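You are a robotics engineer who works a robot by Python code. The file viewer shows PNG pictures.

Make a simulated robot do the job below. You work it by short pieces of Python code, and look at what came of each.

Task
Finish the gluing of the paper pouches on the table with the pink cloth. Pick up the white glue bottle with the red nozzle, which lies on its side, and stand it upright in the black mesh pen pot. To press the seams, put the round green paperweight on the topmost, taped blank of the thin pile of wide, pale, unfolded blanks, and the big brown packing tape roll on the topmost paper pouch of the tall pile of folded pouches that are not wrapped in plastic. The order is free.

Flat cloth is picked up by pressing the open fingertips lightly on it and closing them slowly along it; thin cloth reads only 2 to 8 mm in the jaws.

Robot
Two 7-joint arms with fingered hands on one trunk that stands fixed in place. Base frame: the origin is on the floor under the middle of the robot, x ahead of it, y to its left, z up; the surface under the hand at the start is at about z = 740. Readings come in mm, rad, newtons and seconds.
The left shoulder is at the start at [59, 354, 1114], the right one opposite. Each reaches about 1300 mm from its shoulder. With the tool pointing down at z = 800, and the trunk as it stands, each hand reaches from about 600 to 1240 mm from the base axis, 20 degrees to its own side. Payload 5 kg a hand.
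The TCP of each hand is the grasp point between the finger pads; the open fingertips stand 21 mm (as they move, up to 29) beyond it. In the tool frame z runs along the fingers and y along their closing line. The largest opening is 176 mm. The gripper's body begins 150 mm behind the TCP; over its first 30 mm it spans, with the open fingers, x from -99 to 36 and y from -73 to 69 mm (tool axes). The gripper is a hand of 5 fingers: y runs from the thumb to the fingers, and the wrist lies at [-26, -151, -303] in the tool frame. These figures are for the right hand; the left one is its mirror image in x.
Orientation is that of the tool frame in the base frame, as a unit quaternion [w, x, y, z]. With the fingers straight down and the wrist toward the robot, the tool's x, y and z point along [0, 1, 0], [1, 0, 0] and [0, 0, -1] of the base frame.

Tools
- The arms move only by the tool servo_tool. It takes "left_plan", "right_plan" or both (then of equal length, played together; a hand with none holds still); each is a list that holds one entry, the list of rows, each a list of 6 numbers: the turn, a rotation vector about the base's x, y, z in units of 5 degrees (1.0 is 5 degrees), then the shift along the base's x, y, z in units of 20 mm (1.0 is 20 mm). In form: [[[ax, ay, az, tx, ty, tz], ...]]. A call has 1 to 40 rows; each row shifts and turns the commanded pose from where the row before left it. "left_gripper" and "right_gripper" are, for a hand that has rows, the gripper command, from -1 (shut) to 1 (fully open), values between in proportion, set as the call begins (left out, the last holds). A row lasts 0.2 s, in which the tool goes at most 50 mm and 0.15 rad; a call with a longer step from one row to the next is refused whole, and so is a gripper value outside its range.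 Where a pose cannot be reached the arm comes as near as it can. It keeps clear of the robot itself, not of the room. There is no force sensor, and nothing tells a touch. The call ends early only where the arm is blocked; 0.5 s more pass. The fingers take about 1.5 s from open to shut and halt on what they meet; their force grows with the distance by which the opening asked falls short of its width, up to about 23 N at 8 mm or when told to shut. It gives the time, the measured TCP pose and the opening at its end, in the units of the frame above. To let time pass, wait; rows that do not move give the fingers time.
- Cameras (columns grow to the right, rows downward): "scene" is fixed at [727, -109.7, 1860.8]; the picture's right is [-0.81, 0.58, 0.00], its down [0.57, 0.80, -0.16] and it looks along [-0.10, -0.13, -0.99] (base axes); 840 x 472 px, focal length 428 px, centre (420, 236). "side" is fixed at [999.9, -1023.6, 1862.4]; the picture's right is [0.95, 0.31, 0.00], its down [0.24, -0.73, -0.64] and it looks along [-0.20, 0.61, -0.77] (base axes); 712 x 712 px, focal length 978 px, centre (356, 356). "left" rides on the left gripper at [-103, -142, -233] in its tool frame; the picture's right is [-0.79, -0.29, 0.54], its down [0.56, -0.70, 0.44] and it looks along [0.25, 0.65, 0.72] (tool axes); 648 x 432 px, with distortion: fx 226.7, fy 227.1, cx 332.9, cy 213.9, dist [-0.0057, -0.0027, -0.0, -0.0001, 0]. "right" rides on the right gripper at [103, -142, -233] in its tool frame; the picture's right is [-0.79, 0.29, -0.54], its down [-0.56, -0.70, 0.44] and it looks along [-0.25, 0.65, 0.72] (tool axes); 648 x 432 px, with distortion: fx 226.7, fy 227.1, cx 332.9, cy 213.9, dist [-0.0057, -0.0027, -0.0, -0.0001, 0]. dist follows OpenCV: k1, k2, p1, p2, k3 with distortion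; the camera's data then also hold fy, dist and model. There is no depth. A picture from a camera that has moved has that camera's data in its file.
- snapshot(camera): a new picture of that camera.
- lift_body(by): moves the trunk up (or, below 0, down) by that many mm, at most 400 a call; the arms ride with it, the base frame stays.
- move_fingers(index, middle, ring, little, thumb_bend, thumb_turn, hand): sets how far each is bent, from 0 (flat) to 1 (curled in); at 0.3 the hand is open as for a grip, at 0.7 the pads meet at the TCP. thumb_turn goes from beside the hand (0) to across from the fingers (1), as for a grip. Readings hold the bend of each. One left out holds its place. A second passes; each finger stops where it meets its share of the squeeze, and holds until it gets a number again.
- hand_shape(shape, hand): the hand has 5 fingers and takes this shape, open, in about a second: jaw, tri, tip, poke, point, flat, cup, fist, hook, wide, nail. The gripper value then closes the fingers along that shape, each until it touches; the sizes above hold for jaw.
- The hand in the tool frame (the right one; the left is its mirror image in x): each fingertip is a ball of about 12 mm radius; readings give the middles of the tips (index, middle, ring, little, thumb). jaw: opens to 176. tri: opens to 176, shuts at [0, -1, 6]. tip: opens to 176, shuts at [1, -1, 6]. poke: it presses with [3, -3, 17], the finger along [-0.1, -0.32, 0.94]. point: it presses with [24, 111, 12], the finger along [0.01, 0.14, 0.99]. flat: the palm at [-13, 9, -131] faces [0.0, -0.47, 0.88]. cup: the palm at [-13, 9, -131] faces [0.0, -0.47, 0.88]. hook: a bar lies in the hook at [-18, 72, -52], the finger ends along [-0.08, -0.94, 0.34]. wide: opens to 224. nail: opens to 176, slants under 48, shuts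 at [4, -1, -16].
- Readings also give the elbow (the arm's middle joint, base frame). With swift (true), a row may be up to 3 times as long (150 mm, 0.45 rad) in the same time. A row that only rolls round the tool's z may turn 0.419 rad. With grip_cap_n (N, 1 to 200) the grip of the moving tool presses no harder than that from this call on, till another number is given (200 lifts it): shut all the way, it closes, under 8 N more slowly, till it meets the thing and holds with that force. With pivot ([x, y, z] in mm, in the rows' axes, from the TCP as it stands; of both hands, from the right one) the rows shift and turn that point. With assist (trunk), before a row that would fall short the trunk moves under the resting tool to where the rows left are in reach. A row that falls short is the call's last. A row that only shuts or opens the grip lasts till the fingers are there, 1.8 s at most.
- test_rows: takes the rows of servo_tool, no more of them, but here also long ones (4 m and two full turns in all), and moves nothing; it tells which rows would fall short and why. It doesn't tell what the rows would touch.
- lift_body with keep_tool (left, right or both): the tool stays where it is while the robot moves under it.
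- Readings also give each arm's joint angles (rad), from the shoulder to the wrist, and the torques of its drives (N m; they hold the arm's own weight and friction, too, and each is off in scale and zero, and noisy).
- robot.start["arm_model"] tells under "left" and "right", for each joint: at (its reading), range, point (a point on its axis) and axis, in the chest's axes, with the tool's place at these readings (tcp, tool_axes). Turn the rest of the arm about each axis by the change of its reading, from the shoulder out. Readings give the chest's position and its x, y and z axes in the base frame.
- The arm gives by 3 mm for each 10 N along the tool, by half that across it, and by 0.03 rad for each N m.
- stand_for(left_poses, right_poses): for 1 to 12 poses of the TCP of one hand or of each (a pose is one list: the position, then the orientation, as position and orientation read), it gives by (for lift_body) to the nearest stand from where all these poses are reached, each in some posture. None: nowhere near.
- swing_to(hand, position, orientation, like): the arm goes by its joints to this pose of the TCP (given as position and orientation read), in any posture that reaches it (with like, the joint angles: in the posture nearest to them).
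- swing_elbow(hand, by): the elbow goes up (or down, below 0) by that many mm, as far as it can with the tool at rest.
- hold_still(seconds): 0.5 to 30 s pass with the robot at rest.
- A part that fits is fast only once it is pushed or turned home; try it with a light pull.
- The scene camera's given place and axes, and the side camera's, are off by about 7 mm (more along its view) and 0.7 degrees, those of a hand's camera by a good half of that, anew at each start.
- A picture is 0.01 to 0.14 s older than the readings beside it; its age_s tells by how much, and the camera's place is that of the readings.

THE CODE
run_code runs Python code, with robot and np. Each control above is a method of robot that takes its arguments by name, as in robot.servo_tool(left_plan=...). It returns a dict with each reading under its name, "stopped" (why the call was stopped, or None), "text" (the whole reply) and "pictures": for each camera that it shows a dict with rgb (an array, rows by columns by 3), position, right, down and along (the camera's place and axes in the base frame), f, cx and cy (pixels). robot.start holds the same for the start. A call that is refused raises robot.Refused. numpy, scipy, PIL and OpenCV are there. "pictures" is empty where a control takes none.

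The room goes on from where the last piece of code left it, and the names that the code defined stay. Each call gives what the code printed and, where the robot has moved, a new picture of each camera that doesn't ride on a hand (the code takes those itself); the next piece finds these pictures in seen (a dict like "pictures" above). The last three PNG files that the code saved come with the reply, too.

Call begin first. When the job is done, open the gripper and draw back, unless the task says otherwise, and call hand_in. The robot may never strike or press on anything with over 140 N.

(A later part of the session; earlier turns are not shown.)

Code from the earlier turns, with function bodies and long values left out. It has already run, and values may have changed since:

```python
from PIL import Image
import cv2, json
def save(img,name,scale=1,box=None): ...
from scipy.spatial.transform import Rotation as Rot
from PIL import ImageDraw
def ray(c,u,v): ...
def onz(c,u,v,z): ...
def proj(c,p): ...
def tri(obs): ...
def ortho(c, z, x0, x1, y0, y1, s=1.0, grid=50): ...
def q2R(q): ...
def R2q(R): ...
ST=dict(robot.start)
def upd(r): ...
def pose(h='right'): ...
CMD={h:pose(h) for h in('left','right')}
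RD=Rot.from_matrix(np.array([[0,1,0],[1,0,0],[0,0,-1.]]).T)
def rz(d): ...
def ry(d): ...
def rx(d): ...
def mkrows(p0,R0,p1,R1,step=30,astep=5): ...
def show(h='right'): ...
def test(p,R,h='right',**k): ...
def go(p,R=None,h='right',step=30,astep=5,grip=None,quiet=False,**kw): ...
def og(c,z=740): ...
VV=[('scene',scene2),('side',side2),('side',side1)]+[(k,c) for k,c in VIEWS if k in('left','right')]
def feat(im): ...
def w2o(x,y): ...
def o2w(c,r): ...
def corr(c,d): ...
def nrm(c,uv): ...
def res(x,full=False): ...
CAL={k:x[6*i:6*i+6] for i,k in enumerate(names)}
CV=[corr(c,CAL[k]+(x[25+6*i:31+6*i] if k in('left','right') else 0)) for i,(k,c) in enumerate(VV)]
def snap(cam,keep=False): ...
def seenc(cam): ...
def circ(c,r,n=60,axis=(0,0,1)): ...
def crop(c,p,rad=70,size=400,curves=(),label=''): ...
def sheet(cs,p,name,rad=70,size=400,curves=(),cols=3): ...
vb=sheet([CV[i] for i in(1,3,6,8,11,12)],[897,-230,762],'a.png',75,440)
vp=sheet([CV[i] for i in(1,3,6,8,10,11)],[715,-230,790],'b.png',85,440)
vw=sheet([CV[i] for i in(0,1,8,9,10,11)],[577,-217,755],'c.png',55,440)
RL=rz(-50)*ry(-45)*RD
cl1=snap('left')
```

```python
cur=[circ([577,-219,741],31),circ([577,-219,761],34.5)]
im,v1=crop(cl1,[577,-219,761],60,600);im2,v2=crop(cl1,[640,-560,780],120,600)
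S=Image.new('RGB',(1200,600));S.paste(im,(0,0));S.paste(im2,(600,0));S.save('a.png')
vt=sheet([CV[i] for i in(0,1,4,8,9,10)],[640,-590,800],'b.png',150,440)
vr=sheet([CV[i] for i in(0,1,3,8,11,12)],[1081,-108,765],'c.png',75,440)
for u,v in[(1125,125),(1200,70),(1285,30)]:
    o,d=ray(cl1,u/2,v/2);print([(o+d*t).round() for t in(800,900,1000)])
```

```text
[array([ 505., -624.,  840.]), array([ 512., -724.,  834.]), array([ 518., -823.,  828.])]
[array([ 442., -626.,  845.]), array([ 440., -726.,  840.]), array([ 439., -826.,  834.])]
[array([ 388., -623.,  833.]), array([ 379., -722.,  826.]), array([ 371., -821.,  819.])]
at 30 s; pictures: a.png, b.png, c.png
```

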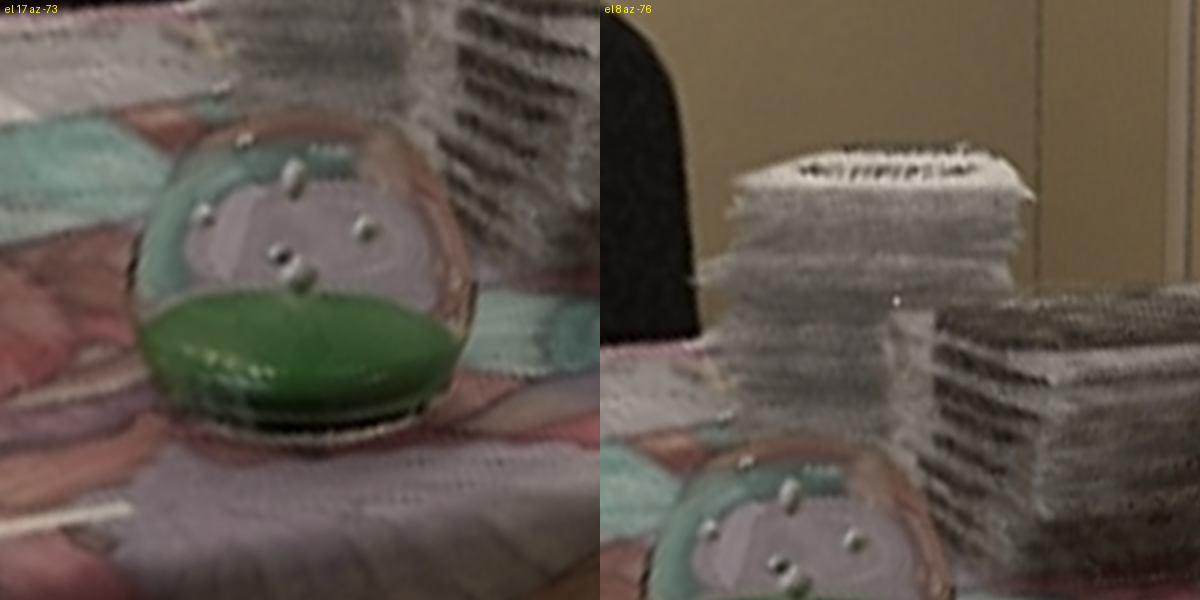

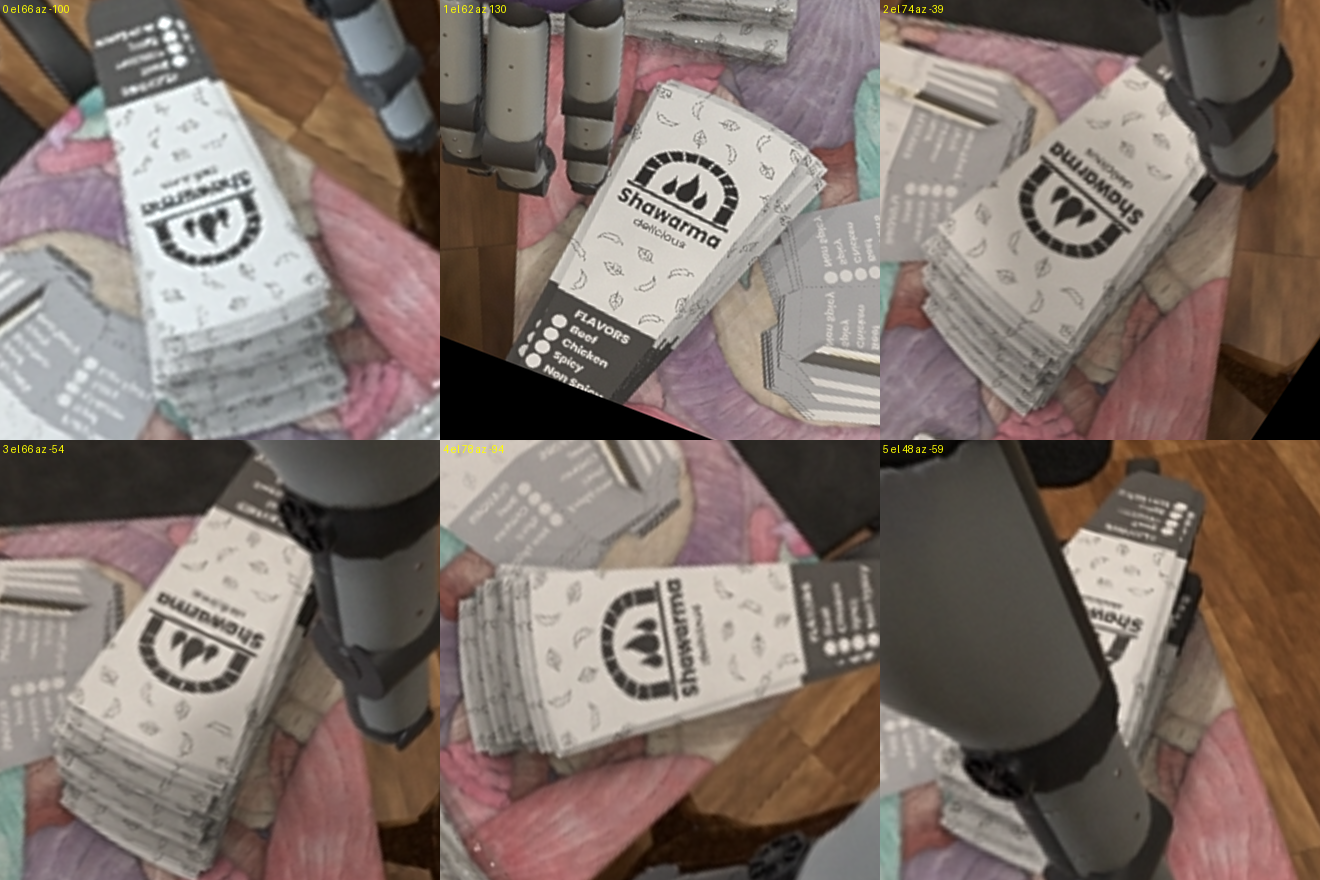

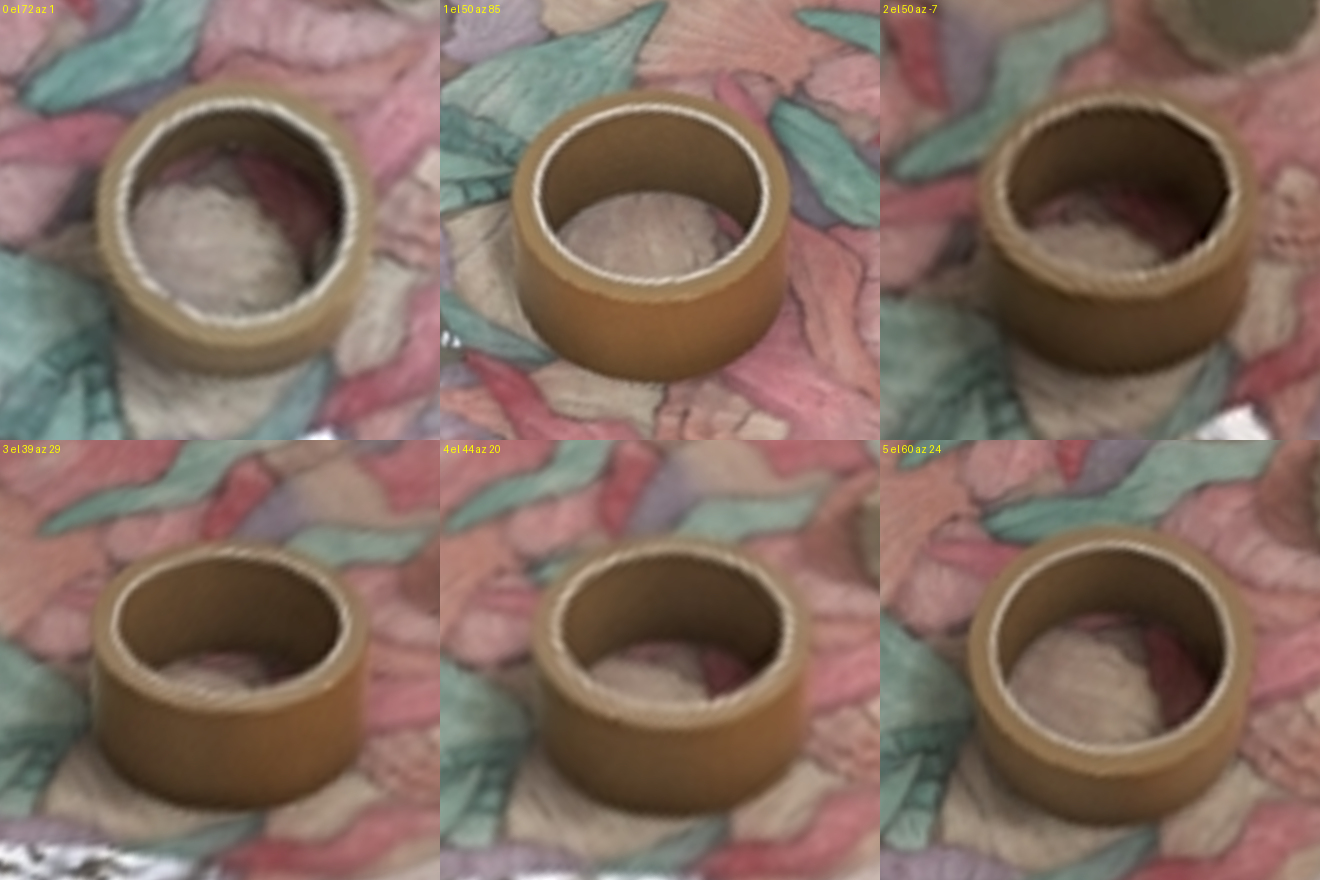

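```python
print('ball',tri([(v1,304,278),(vw[0],243,214),(vw[1],657-440,205),(vw[4],684-440,650-440),(vw[5],1120-880,656-440)]))
print('roll top',tri([(vr[0],237,214),(vr[1],651-440,194),(vr[2],1119-880,190),(vr[3],231,626-440),(vr[4],673-440,630-440),(vr[5],1111-880,648-440)]))
print('flame',tri([(vt[0],200,218),(vt[1],684-440,191),(vt[2],1076-880,207),(vt[3],196,646-440),(vt[4],649-440,642-440)]))
# plane sweep of the pouch top
def ncc_sweep(cs,x,y,zs,hw=22):
    out=[]
    for z in zs:
        ims=[np.array(ortho(c,z,x-hw,x+hw,y-hw,y+hw,1.0,0).convert('L'),float) for c in cs]
        ims=[cv2.GaussianBlur(i,(0,0),1.2) for i in ims]
        ims=[(i-i.mean())/i.std() for i in ims]
        out.append(np.mean([(a*b).mean() for n,a in enumerate(ims) for b in ims[n+1:]]))
    k=int(np.argmax(out));return zs[k],round(out[k],2)
for x,y in[(655,-510),(655,-545),(660,-575),(665,-610),(668,-650),(630,-550),(680,-550)]:
    print(x,y,ncc_sweep([CV[1],CV[9],CV[0]],x,y,np.arange(810,860,.5)))
for x,y in[(830,-400),(890,-470),(760,-490),(830,-470)]:
    print(x,y,ncc_sweep([CV[1],CV[9],CV[8],CV[4]],x,y,np.arange(735,760,.5)))
a=ortho(CV[9],836,550,760,-780,-430,2.0,25);b=ortho(CV[9],741,550,760,-780,-430,2.0,25)
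S=Image.new('RGB',(700,840));S.paste(a,(0,0));S.paste(b,(0,420));S.save('a.png')
ortho(CV[1],744,680,1030,-650,-280,2.5,50).save('b.png')
ortho(CV[12],757,840,960,-310,-150,6,20).save('c.png')
```

```text
ball (array([ 578.89081993, -222.28017817,  765.06747151]), [1.8, 0.8, 1.5, 0.5, 1.3])
roll top (array([1077.0024741 , -114.01287576,  784.39196824]), [0.2, 1.1, 0.3, 0.5, 0.3, 0.6])
flame (array([ 651.02352578, -577.40925579,  832.41881594]), [4.3, 1.5, 2.3, 1.5, 1.3])
655 -510 (np.float64(831.0), np.float64(0.86))
655 -545 (np.float64(831.0), np.float64(0.98))
660 -575 (np.float64(831.0), np.float64(0.97))
665 -610 (np.float64(831.0), np.float64(0.95))
668 -650 (np.float64(830.5), np.float64(0.9))
630 -550 (np.float64(831.0), np.float64(0.98))
680 -550 (np.float64(831.0), np.float64(0.96))
830 -400 (np.float64(742.5), np.float64(0.99))
890 -470 (np.float64(742.5), np.float64(0.97))
760 -490 (np.float64(742.0), np.float64(0.99))
830 -470 (np.float64(742.5), np.float64(0.91))
at 30 s; pictures: a.png, b.png, c.png
```

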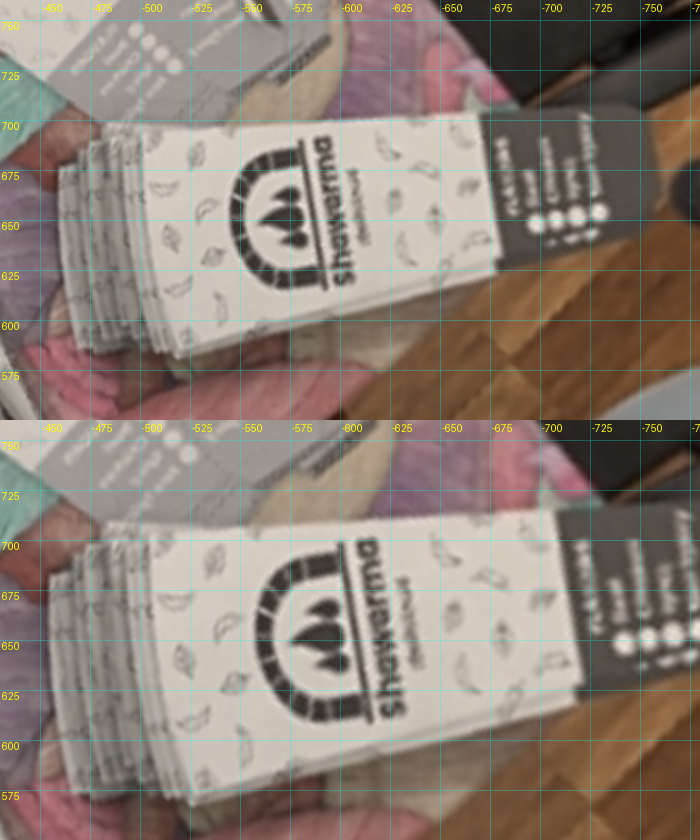

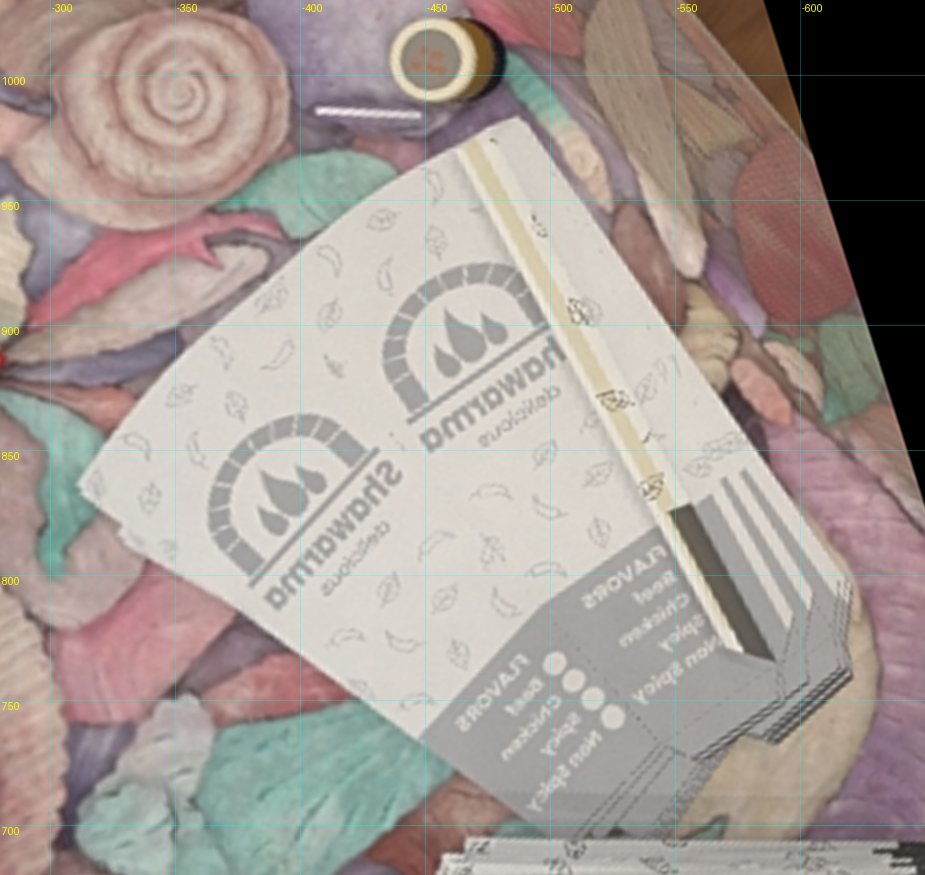

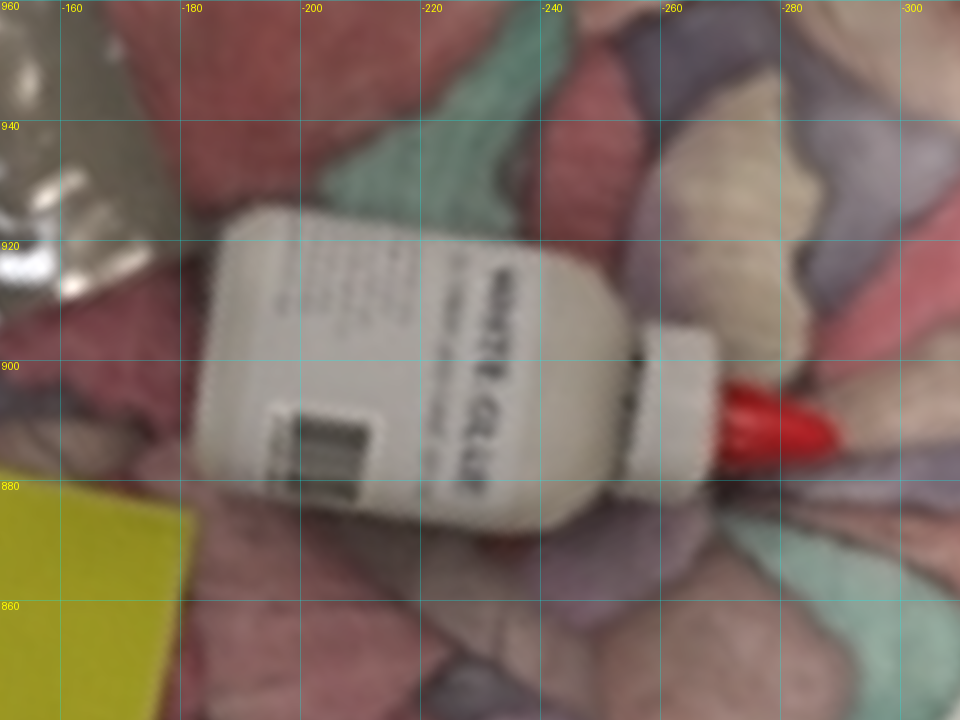

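```python
def grip(g,h='right',n=1,**kw):
    r=upd(robot.servo_tool(**{h+'_plan':[[[0]*6]*n],h+'_gripper':g},**kw))
    if r['stopped']:print(r['text'])
    print('g',g,'w',ST[h+'_width'],'bend',ST[h+'_bend'],'tips',ST[h+'_fingertips'])
    return r
go([850,-330,960],RD)
ims=[]
for sh in('tri','tip'):
    upd(robot.hand_shape(shape=sh,hand='right'));print(sh,ST['right_width'],ST['right_bend'],ST['right_fingertips'])
    for g in(0.3,0,-0.4,-0.7,-0.9):
        grip(g)
        if g in(0,-0.9):
            ims.append(crop(snap('left'),pose()[0]+[0,0,50],140,450)[0])
            ims.append(crop(snap('side'),pose()[0]+[0,0,50],140,450)[0])
for n in(0,1):
    S=Image.new('RGB',(900,900))
    for i,im in enumerate(ims[4*n:4*n+4]):S.paste(im,((i%2)*450,(i//2)*450))
    S.save(f'v{n}.png')
```

```text
right t 31.3 p [ 850.1 -329.3  960.1] w 175.8 q [ 1.15  0.77 -0.99  1.82  0.78 -1.45  0.86] elb [377.3, -679.8, 1144.8] stop None
  err [0.1 0.7 0.1] [-0.73 -0.4  -0.24]
tri 174.0 [0.31, 0.3, 0.93, 0.93, 0.31, 0.97] [[14.8, 99.0, 6.5], [-15.1, 99.9, 7.7], [-44.1, -14.1, -89.3], [-62.9, -17.4, -99.3], [0.2, -101.3, 4.0]]
g 0.3 w 114.7 bend [0.44, 0.44, 0.95, 0.96, 0.44, 0.99] tips [[14.5, 69.4, 6.9], [-15.0, 69.1, 6.6], [-43.6, -12.6, -97.0], [-64.5, -14.4, -107.6], [-0.6, -70.9, 5.9]]
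g 0 w 87.5 bend [0.5, 0.5, 0.95, 0.96, 0.51, 1.0] tips [[15.4, 55.7, 6.9], [-15.7, 55.9, 6.8], [-44.2, -11.3, -96.2], [-64.5, -14.4, -107.6], [0.0, -56.3, 6.3]]
g -0.4 w 50.9 bend [0.58, 0.58, 0.95, 0.96, 0.59, 1.0] tips [[15.4, 38.8, 7.1], [-16.0, 38.5, 7.0], [-42.9, -11.6, -97.0], [-63.5, -14.0, -108.1], [0.4, -39.6, 5.9]]
g -0.7 w 23.3 bend [0.66, 0.66, 0.97, 0.97, 0.65, 1.0] tips [[15.3, 22.2, 6.3], [-14.5, 23.3, 6.0], [-43.1, -13.0, -100.9], [-64.2, -14.4, -110.7], [-0.6, -21.0, 4.1]]
g -0.9 w 10.1 bend [0.68, 0.68, 0.95, 0.96, 0.68, 1.0] tips [[15.6, 17.5, 6.7], [-15.0, 16.1, 6.4], [-43.4, -13.4, -96.8], [-63.3, -14.1, -107.5], [-0.4, -18.5, 5.1]]
tip 161.2 [0.31, 0.93, 0.95, 0.96, 0.34, 0.98] [[1.4, 97.9, 6.4], [-15.9, -5.7, -81.1], [-42.7, -12.8, -96.8], [-64.1, -14.2, -107.7], [0.7, -100.5, 3.7]]
g 0.3 w 116.0 bend [0.44, 0.93, 0.95, 0.96, 0.43, 0.99] tips [[-0.4, 69.0, 6.6], [-15.9, -6.2, -83.1], [-44.3, -11.7, -97.2], [-64.1, -14.2, -107.7], [-0.2, -71.7, 6.2]]
g 0 w 87.4 bend [0.5, 0.93, 0.95, 0.96, 0.51, 1.0] tips [[0.1, 55.9, 6.9], [-16.3, -6.9, -81.8], [-43.1, -12.1, -96.9], [-63.6, -14.3, -108.6], [0.3, -58.1, 6.3]]
g -0.4 w 50.5 bend [0.57, 0.93, 0.95, 0.96, 0.59, 1.0] tips [[0.8, 40.5, 6.8], [-15.0, -7.0, -83.0], [-43.5, -12.8, -97.2], [-63.6, -13.0, -108.3], [0.3, -41.1, 6.1]]
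g -0.7 w 24.8 bend [0.64, 0.93, 0.95, 0.97, 0.64, 1.0] tips [[1.2, 24.4, 6.8], [-15.0, -7.0, -83.0], [-42.7, -12.7, -96.7], [-62.4, -14.6, -108.5], [0.5, -27.4, 4.8]]
g -0.9 w 8.2 bend [0.67, 0.93, 0.95, 0.96, 0.68, 1.0] tips [[1.5, 17.2, 6.7], [-15.1, -6.1, -83.0], [-42.7, -12.7, -96.7], [-63.8, -14.1, -108.8], [0.1, -18.4, 5.0]]
at 48 s; pictures: scene, side, v0.png, v1.png
```

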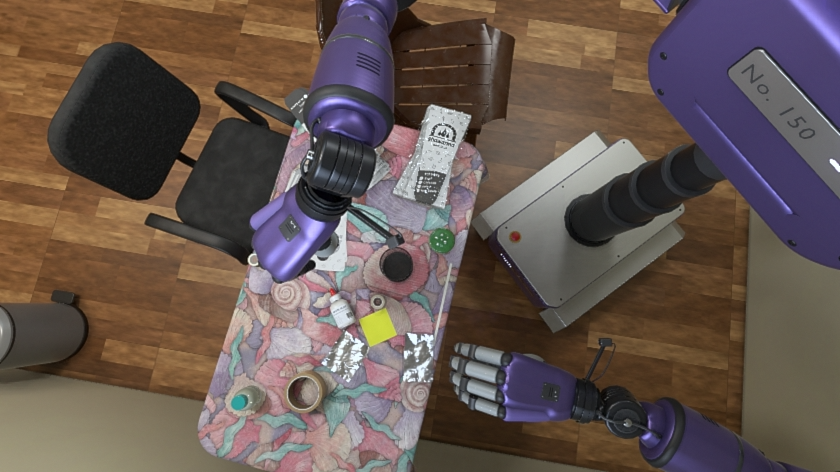

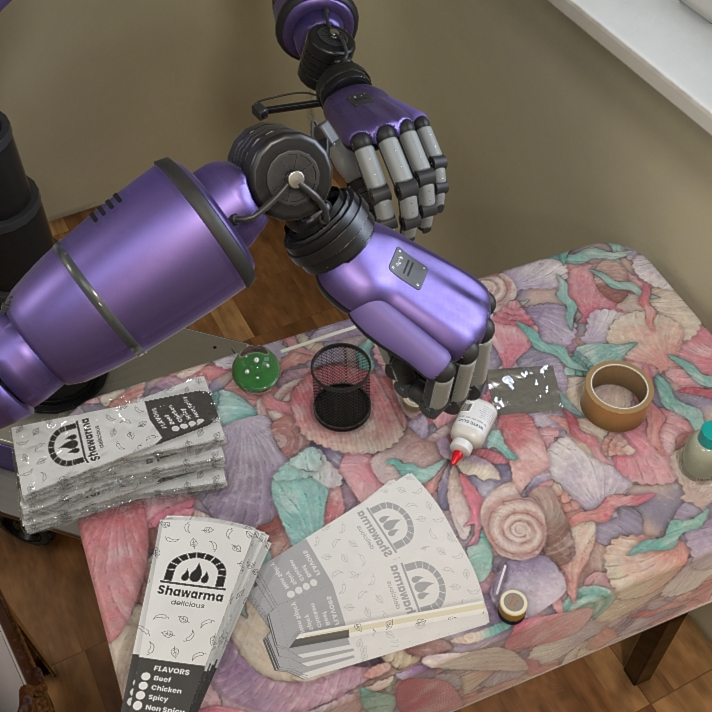

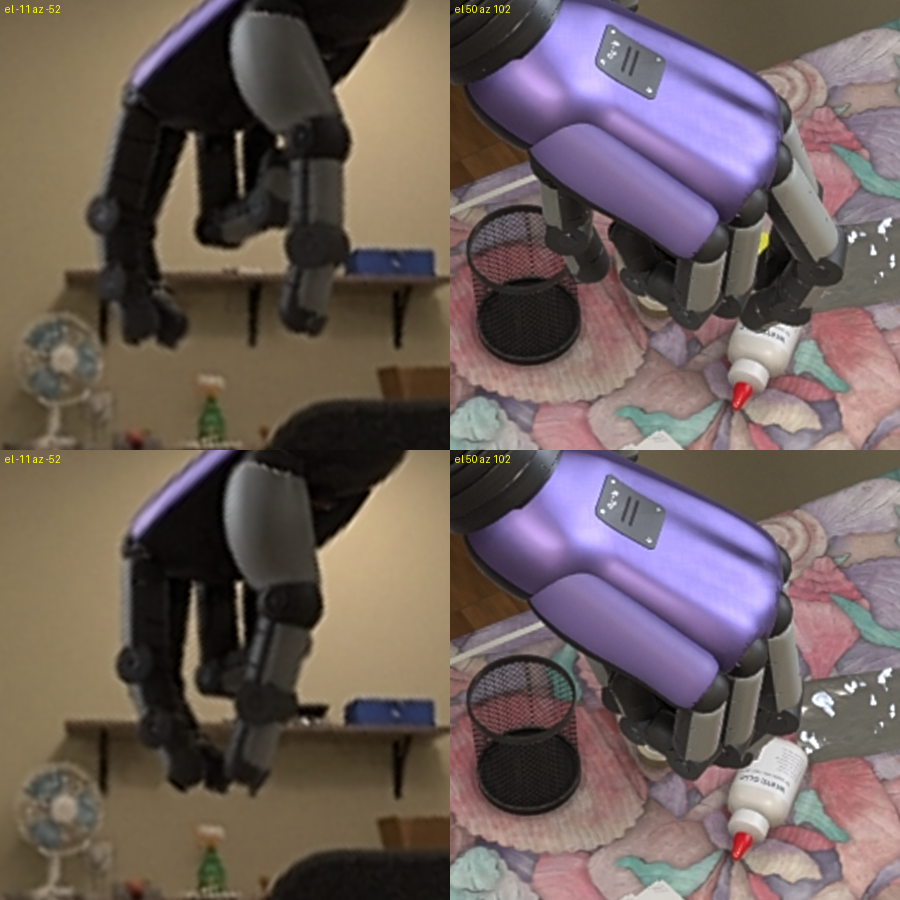

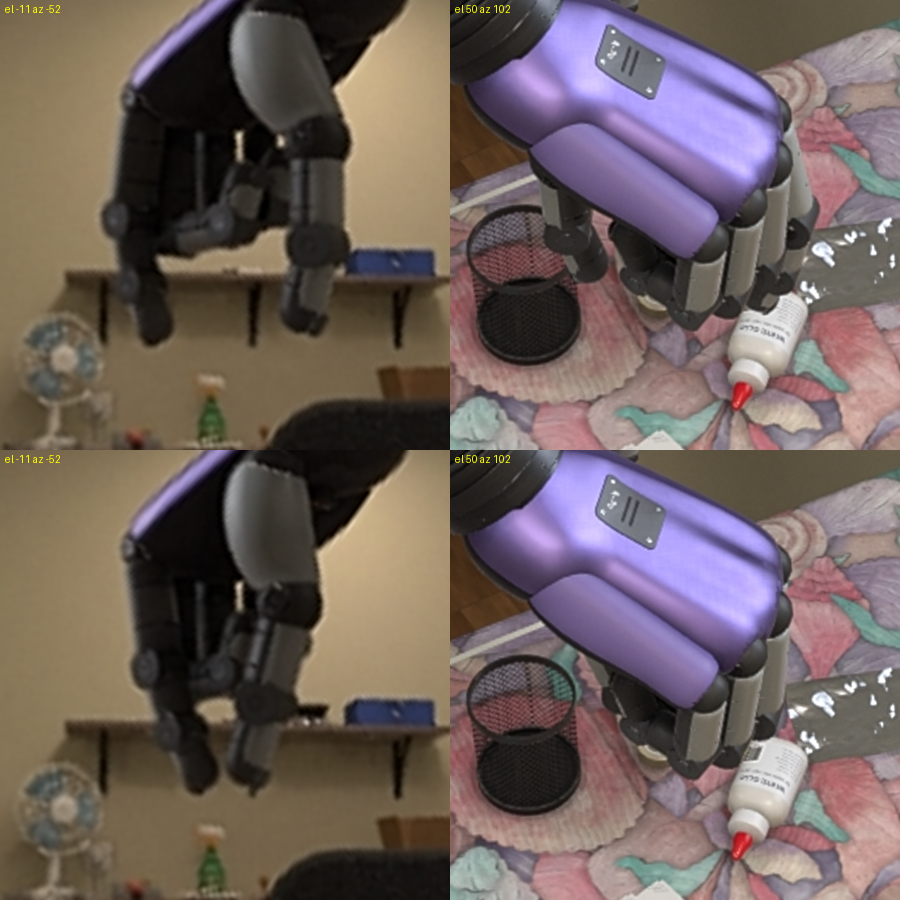

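```python
capc=np.array([891.2,-261.8,757.3])
Rg=rz(-8)*rx(28)*RD
TIP=np.array([0.5,-0.7,6.0])
pg=capc-Rg.apply(TIP);print(pg)
grip(-0.35)
r=test(pg,Rg)
go(pg+[0,0,90],Rg)
go(pg+[0,0,35],Rg,step=15)
def tips(h='right'):
    p,R=pose(h);return p+R.apply(np.array(ST[h+'_fingertips']))
def tipcurves(c,ids=(0,4),h='right'):
    T=tips(h);return [circ(T[i],12,axis=T[i]-c['position']) for i in ids]
def look(p,name='a.png',rad=80,cams=('right','left','side','scene'),extra=(),ids=(0,4),size=500):
    upd(robot.hold_still(seconds=0.5))
    cs=[snap(k) for k in cams];vs=[]
    S=Image.new('RGB',(2*size,size*((len(cs)+1)//2)))
    for i,c in enumerate(cs):
        im,v=crop(c,p,rad,size,list(tipcurves(c,ids))+list(extra),cams[i]);S.paste(im,((i%2)*size,(i//2)*size));vs.append(v)
    S.save(name);return vs
vs=look(capc+[0,0,20]);print(tips()[[0,4]].round(1))
```

```text
[ 891.43971949 -265.12401476  762.36294978]
g -0.35 w 55.5 bend [0.56, 0.93, 0.95, 0.96, 0.57, 1.0] tips [[-0.2, 41.3, 7.1], [-15.1, -6.1, -83.0], [-42.7, -12.7, -96.7], [-63.8, -14.1, -108.8], [0.2, -41.5, 4.9]]
every row is in reach
right fingertips at the last pose, as now bent (base frame): [[935.0, -267.0, 757.0], [880.0, -316.0, 829.0], [870.0, -346.0, 828.0], [864.0, -369.0, 828.0], [853.0, -256.0, 758.0]]
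right t 51.2 p [ 893.7 -266.7  850.5] w 55.9 q [ 0.87  0.75 -0.87  1.67  0.82 -0.97  1.05] elb [329.7, -674.1, 1052.1] stop None
  err [ 2.3 -1.6 -1.9] [ 0.21 -0.33 -0.1 ]
right t 52.5 p [ 890.8 -262.3  799.7] w 55.9 q [ 0.83  0.73 -0.89  1.63  0.79 -0.9   1.04] elb [322.7, -668.6, 1033.1] stop None
  err [-0.6  2.8  2.3] [ 0.38 -0.11  0.29]
[[ 932.  -265.2  793.7]
 [ 849.9 -254.7  795.9]]
at 53 s; pictures: scene, side, a.png
```

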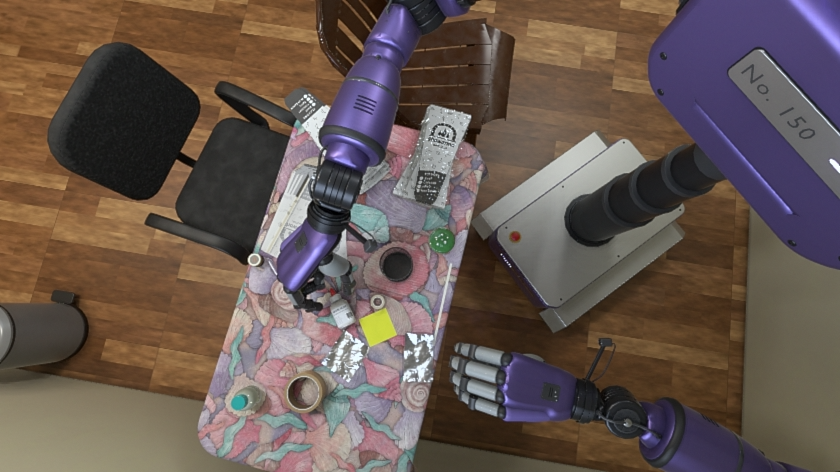

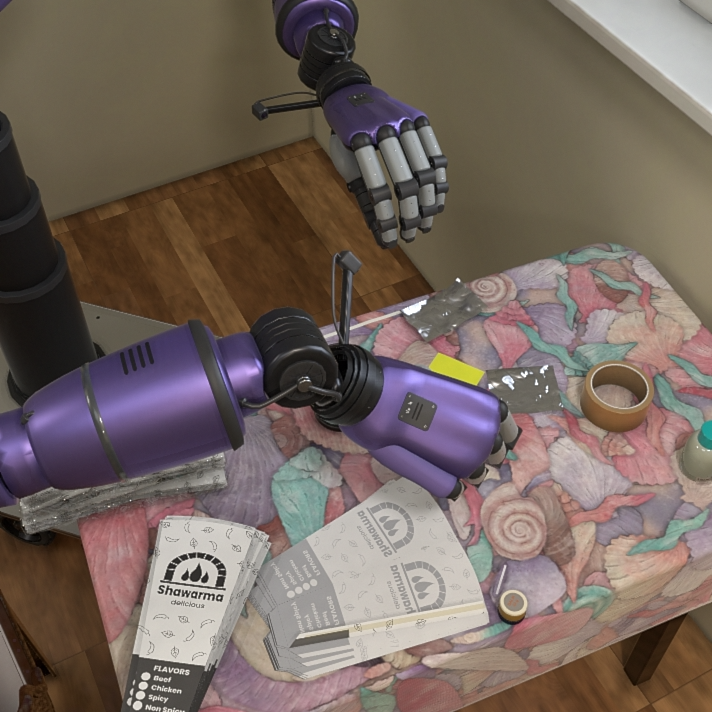

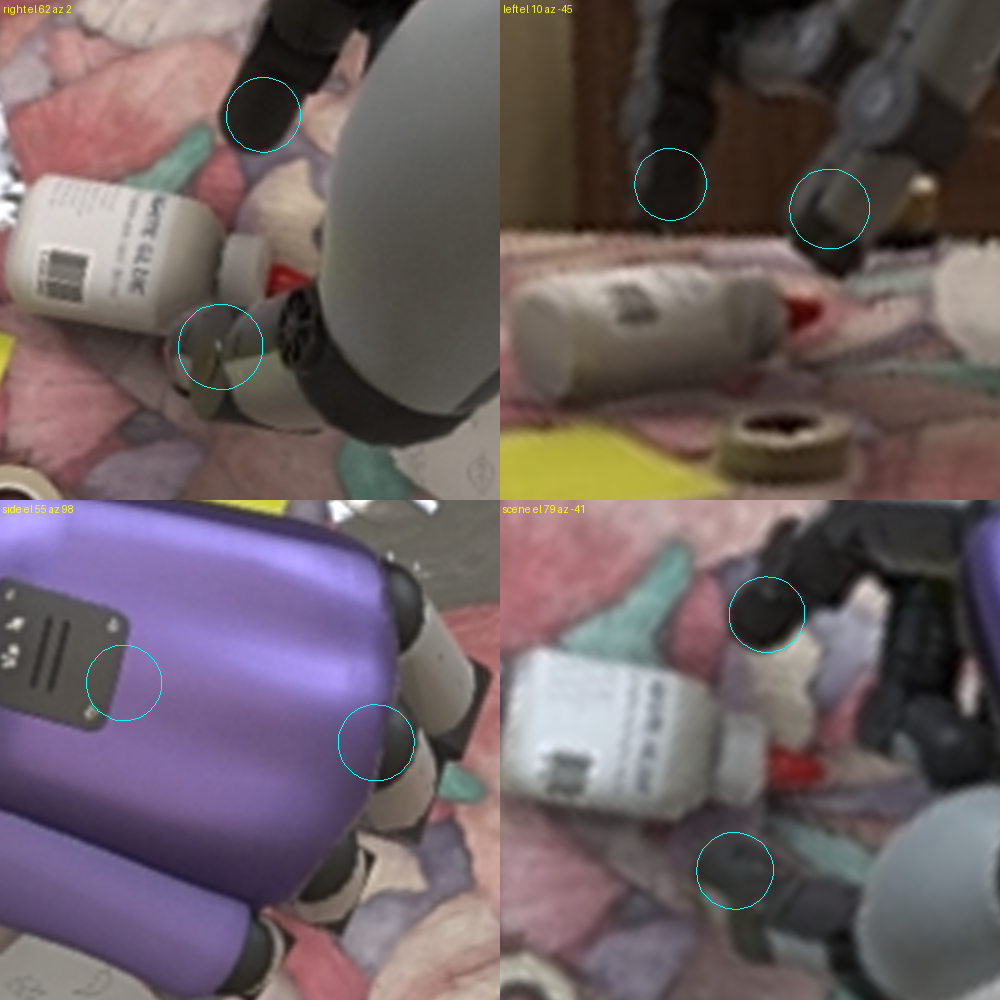

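```python
def fine(p,R=None,h='right',tol=0.9,n=3,step=10):
    if R is None:R=CMD[h][1]
    for i in range(n):
        go(p,R,h,step=step,quiet=True)
        if ST['stopped']:break
        p1,R1=pose(h)
        if np.abs(p1-p).max()<tol and np.degrees((R1*R.inv()).magnitude())<0.7:break
    p1,R1=pose(h);show(h);print('  err',(p1-p).round(1),np.degrees((R1*R.inv()).as_rotvec()).round(2),'tries',i+1)
fine(pg+[0,0,9],Rg,step=8)
vs=look(capc+[0,0,5],rad=60);print(tips()[[0,4]].round(1))
```

```text
right t 55.3 p [ 891.4 -262.4  770.1] w 55.9 q [ 0.8   0.72 -0.9   1.6   0.77 -0.87  1.03] elb [318.3, -661.8, 1024.2] stop None
  err [-0.   2.7 -1.3] [-0.09  0.26 -0.38] tries 3
[[ 932.6 -266.4  763.7]
 [ 850.6 -255.   766.1]]
at 56 s; pictures: scene, side, a.png
```

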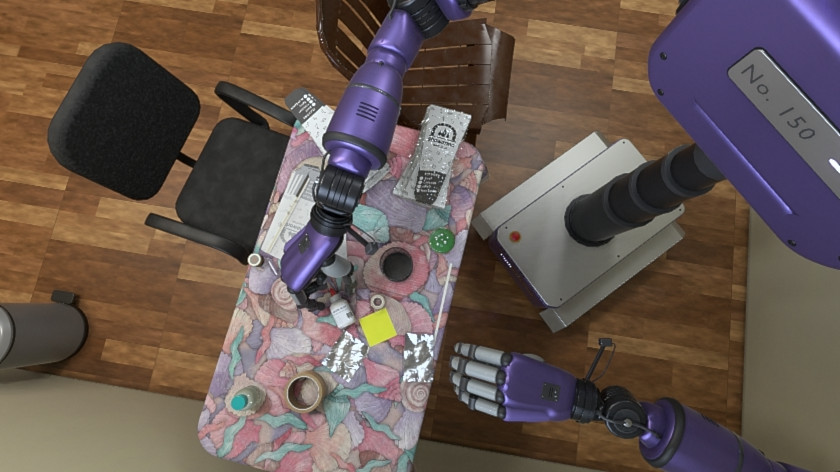

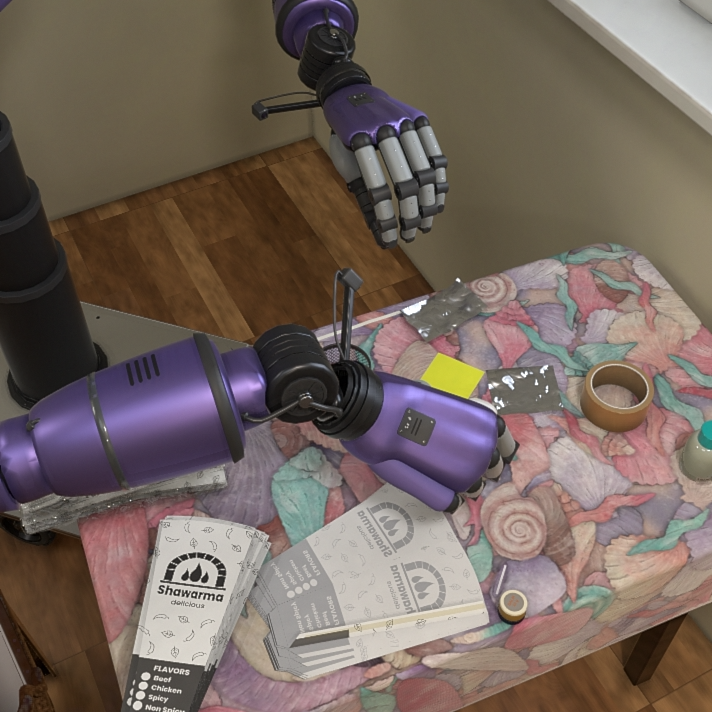

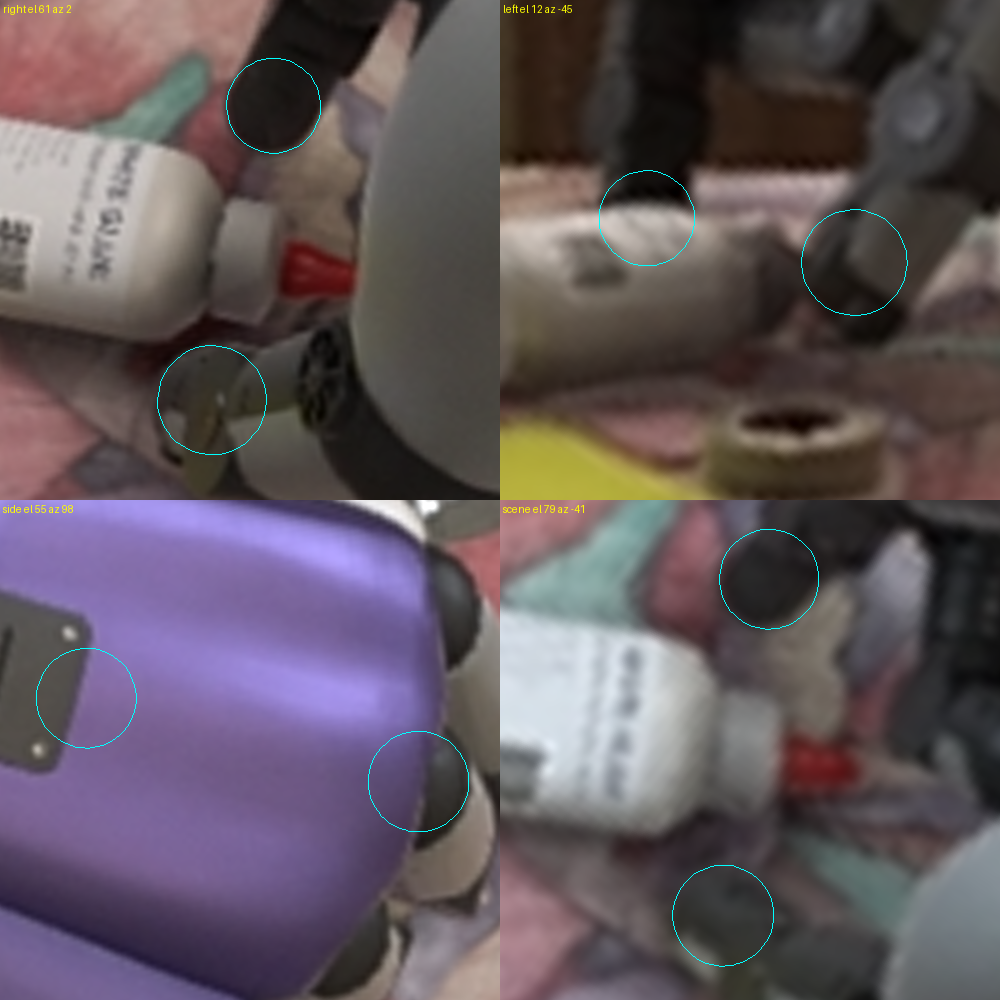

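```python
def rel(d=(0,0,0),rv=(0,0,0),h='right',step=10,astep=4,**kw):
    d=np.array(d,float);rv=np.array(rv,float)
    n=max(1,int(np.ceil(np.linalg.norm(d)/step)),int(np.ceil(np.linalg.norm(rv)/astep)))
    r=upd(robot.servo_tool(**{h+'_plan':[[list(rv/5/n)+list(d/20/n)]*n]},**kw))
    CMD[h]=(CMD[h][0]+d,Rot.from_rotvec(np.radians(rv))*CMD[h][1])
    if r['stopped']:print(r['text'])
    show(h);return r
print(ST['right_joint torques'])
rel([0,-0.7,-5],step=3);print(ST['right_joint torques'])
grip(-0.55)
grip(-1,grip_cap_n=8)
vs=look(capc+[0,0,5],rad=60);print(tips()[[0,4]].round(1),ST['right_width'],ST['right_joint torques'])
```

```text
[65.88, 18.2, 33.98, 19.59, -1.46, 5.87, 0.09]
right t 56.5 p [ 890.  -266.2  765.1] w 55.9 q [ 0.79  0.72 -0.89  1.59  0.76 -0.86  1.03] elb [312.6, -660.2, 1023.8] stop None
[66.77, 17.88, 34.65, 19.63, -1.58, 5.71, 0.18]
g -0.55 w 36.6 bend [0.6, 0.93, 0.95, 0.96, 0.62, 1.0] tips [[0.0, 31.5, 6.3], [-14.7, -6.7, -82.7], [-43.4, -13.3, -96.9], [-62.2, -14.6, -108.2], [0.0, -32.9, 5.7]]
g -1 w 25.6 bend [0.64, 0.97, 0.98, 0.99, 0.64, 1.0] tips [[2.9, 24.0, 7.3], [-14.4, -7.1, -91.8], [-43.1, -12.4, -104.9], [-62.8, -11.9, -116.2], [0.1, -24.8, 5.0]]
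[[ 915.2 -265.7  759.9]
 [ 865.  -260.   760.2]] 22.2 [66.8, 16.95, 34.43, 19.75, -1.47, 5.73, 0.02]
at 60 s; pictures: scene, side, a.png
```

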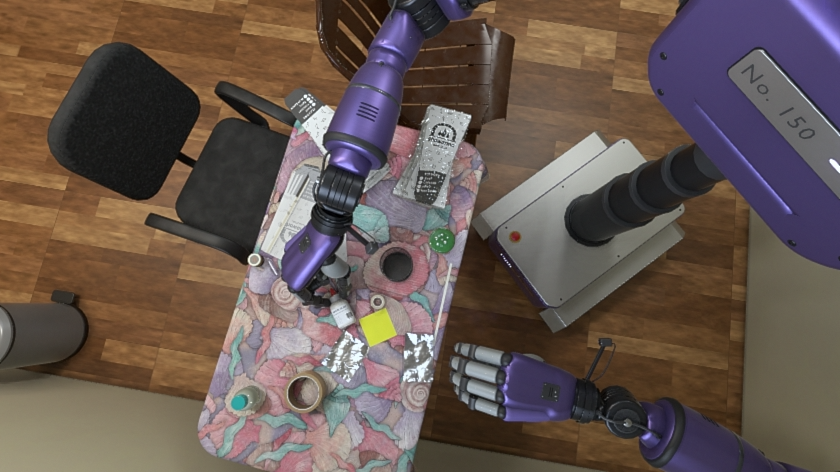

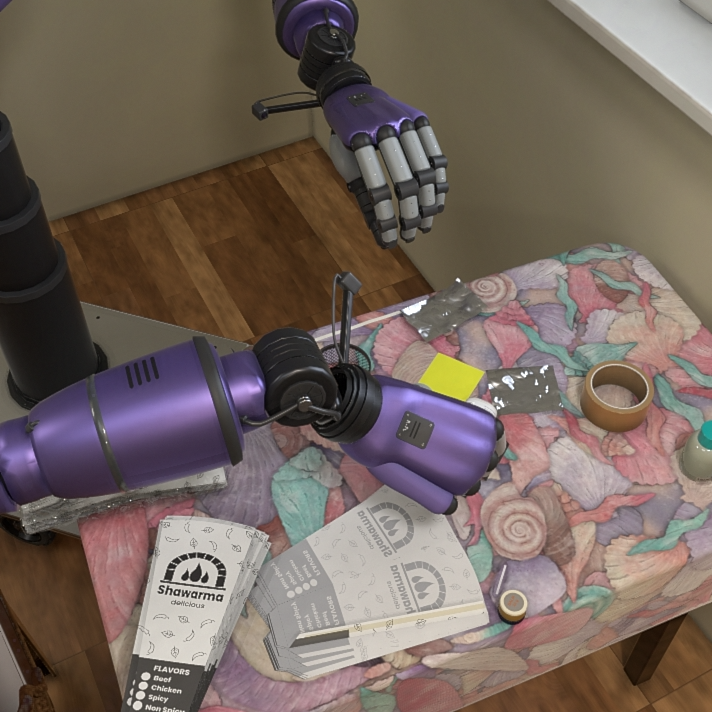

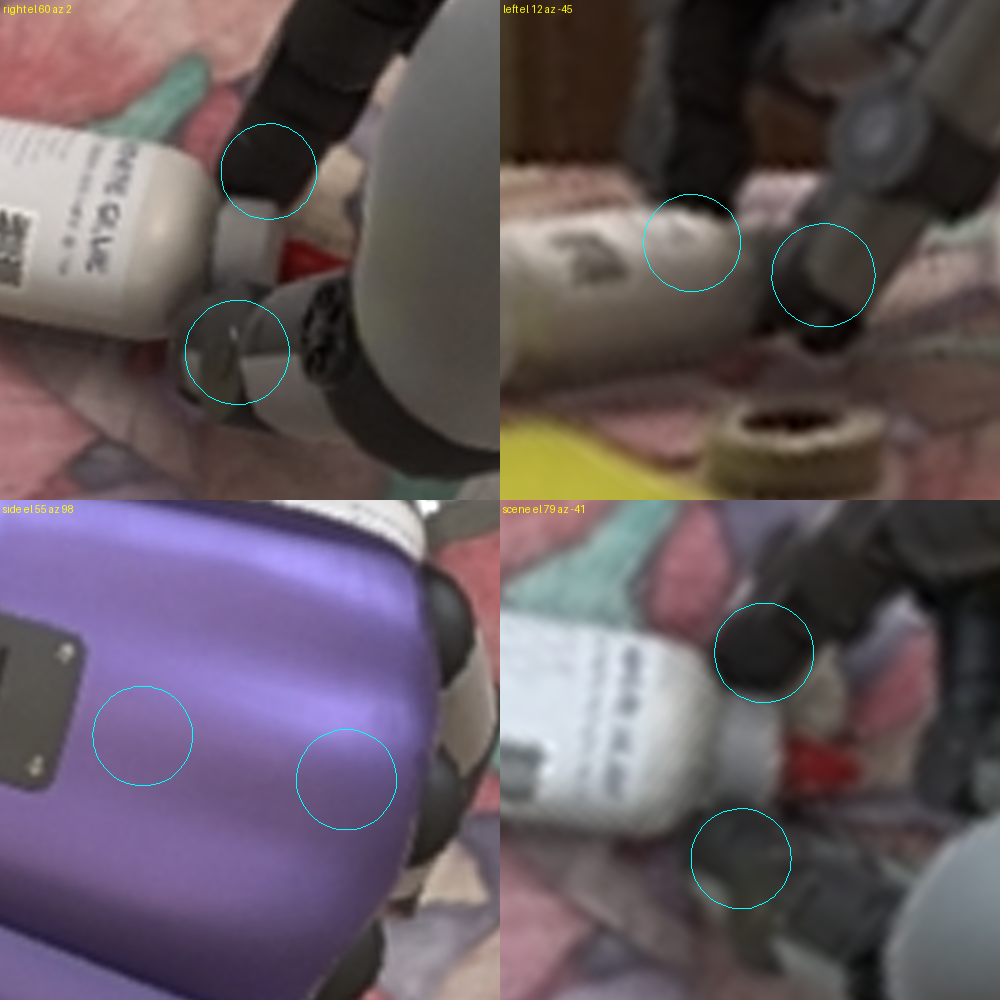

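```python
ax=np.array([-0.139,-0.990,0]);foot=np.array([902.3,-184,741.])
def arcpt(th):
    t=np.radians(th);return foot+ax*(80*np.cos(t)-17*np.sin(t))+np.array([0,0,80*np.sin(t)+17*np.cos(t)])
def path(ds,rvs=None,h='right',**kw):
    ds=np.array(ds,float);rvs=np.zeros_like(ds) if rvs is None else np.array(rvs,float)
    r=upd(robot.servo_tool(**{h+'_plan':[[list(b/5)+list(a/20) for a,b in zip(ds,rvs)]]},**kw))
    Rr=CMD[h][1]
    for b in rvs:Rr=Rot.from_rotvec(np.radians(b))*Rr
    CMD[h]=(CMD[h][0]+ds.sum(0),Rr)
    if r['stopped']:print(r['text'])
    show(h);return r
path(np.diff([arcpt(t) for t in np.linspace(0,20,7)],axis=0))
vs=look(capc+[0,30,15],rad=80);print(tips()[[0,4]].round(1),ST['right_width'],ST['right_fingertips'])
```

```text
right t 61.5 p [ 891.4 -254.8  791.5] w 21.9 q [ 0.82  0.71 -0.89  1.62  0.77 -0.91  1.04] elb [327.5, -659.8, 1026.6] stop None
[[ 916.4 -254.   786.5]
 [ 867.3 -249.2  787.3]] 21.9 [[1.2, 24.9, 6.5], [-13.6, -4.5, -102.9], [-43.2, -8.2, -114.4], [-64.4, -9.0, -122.4], [-0.2, -24.4, 5.1]]
at 62 s; pictures: scene, side, a.png
```

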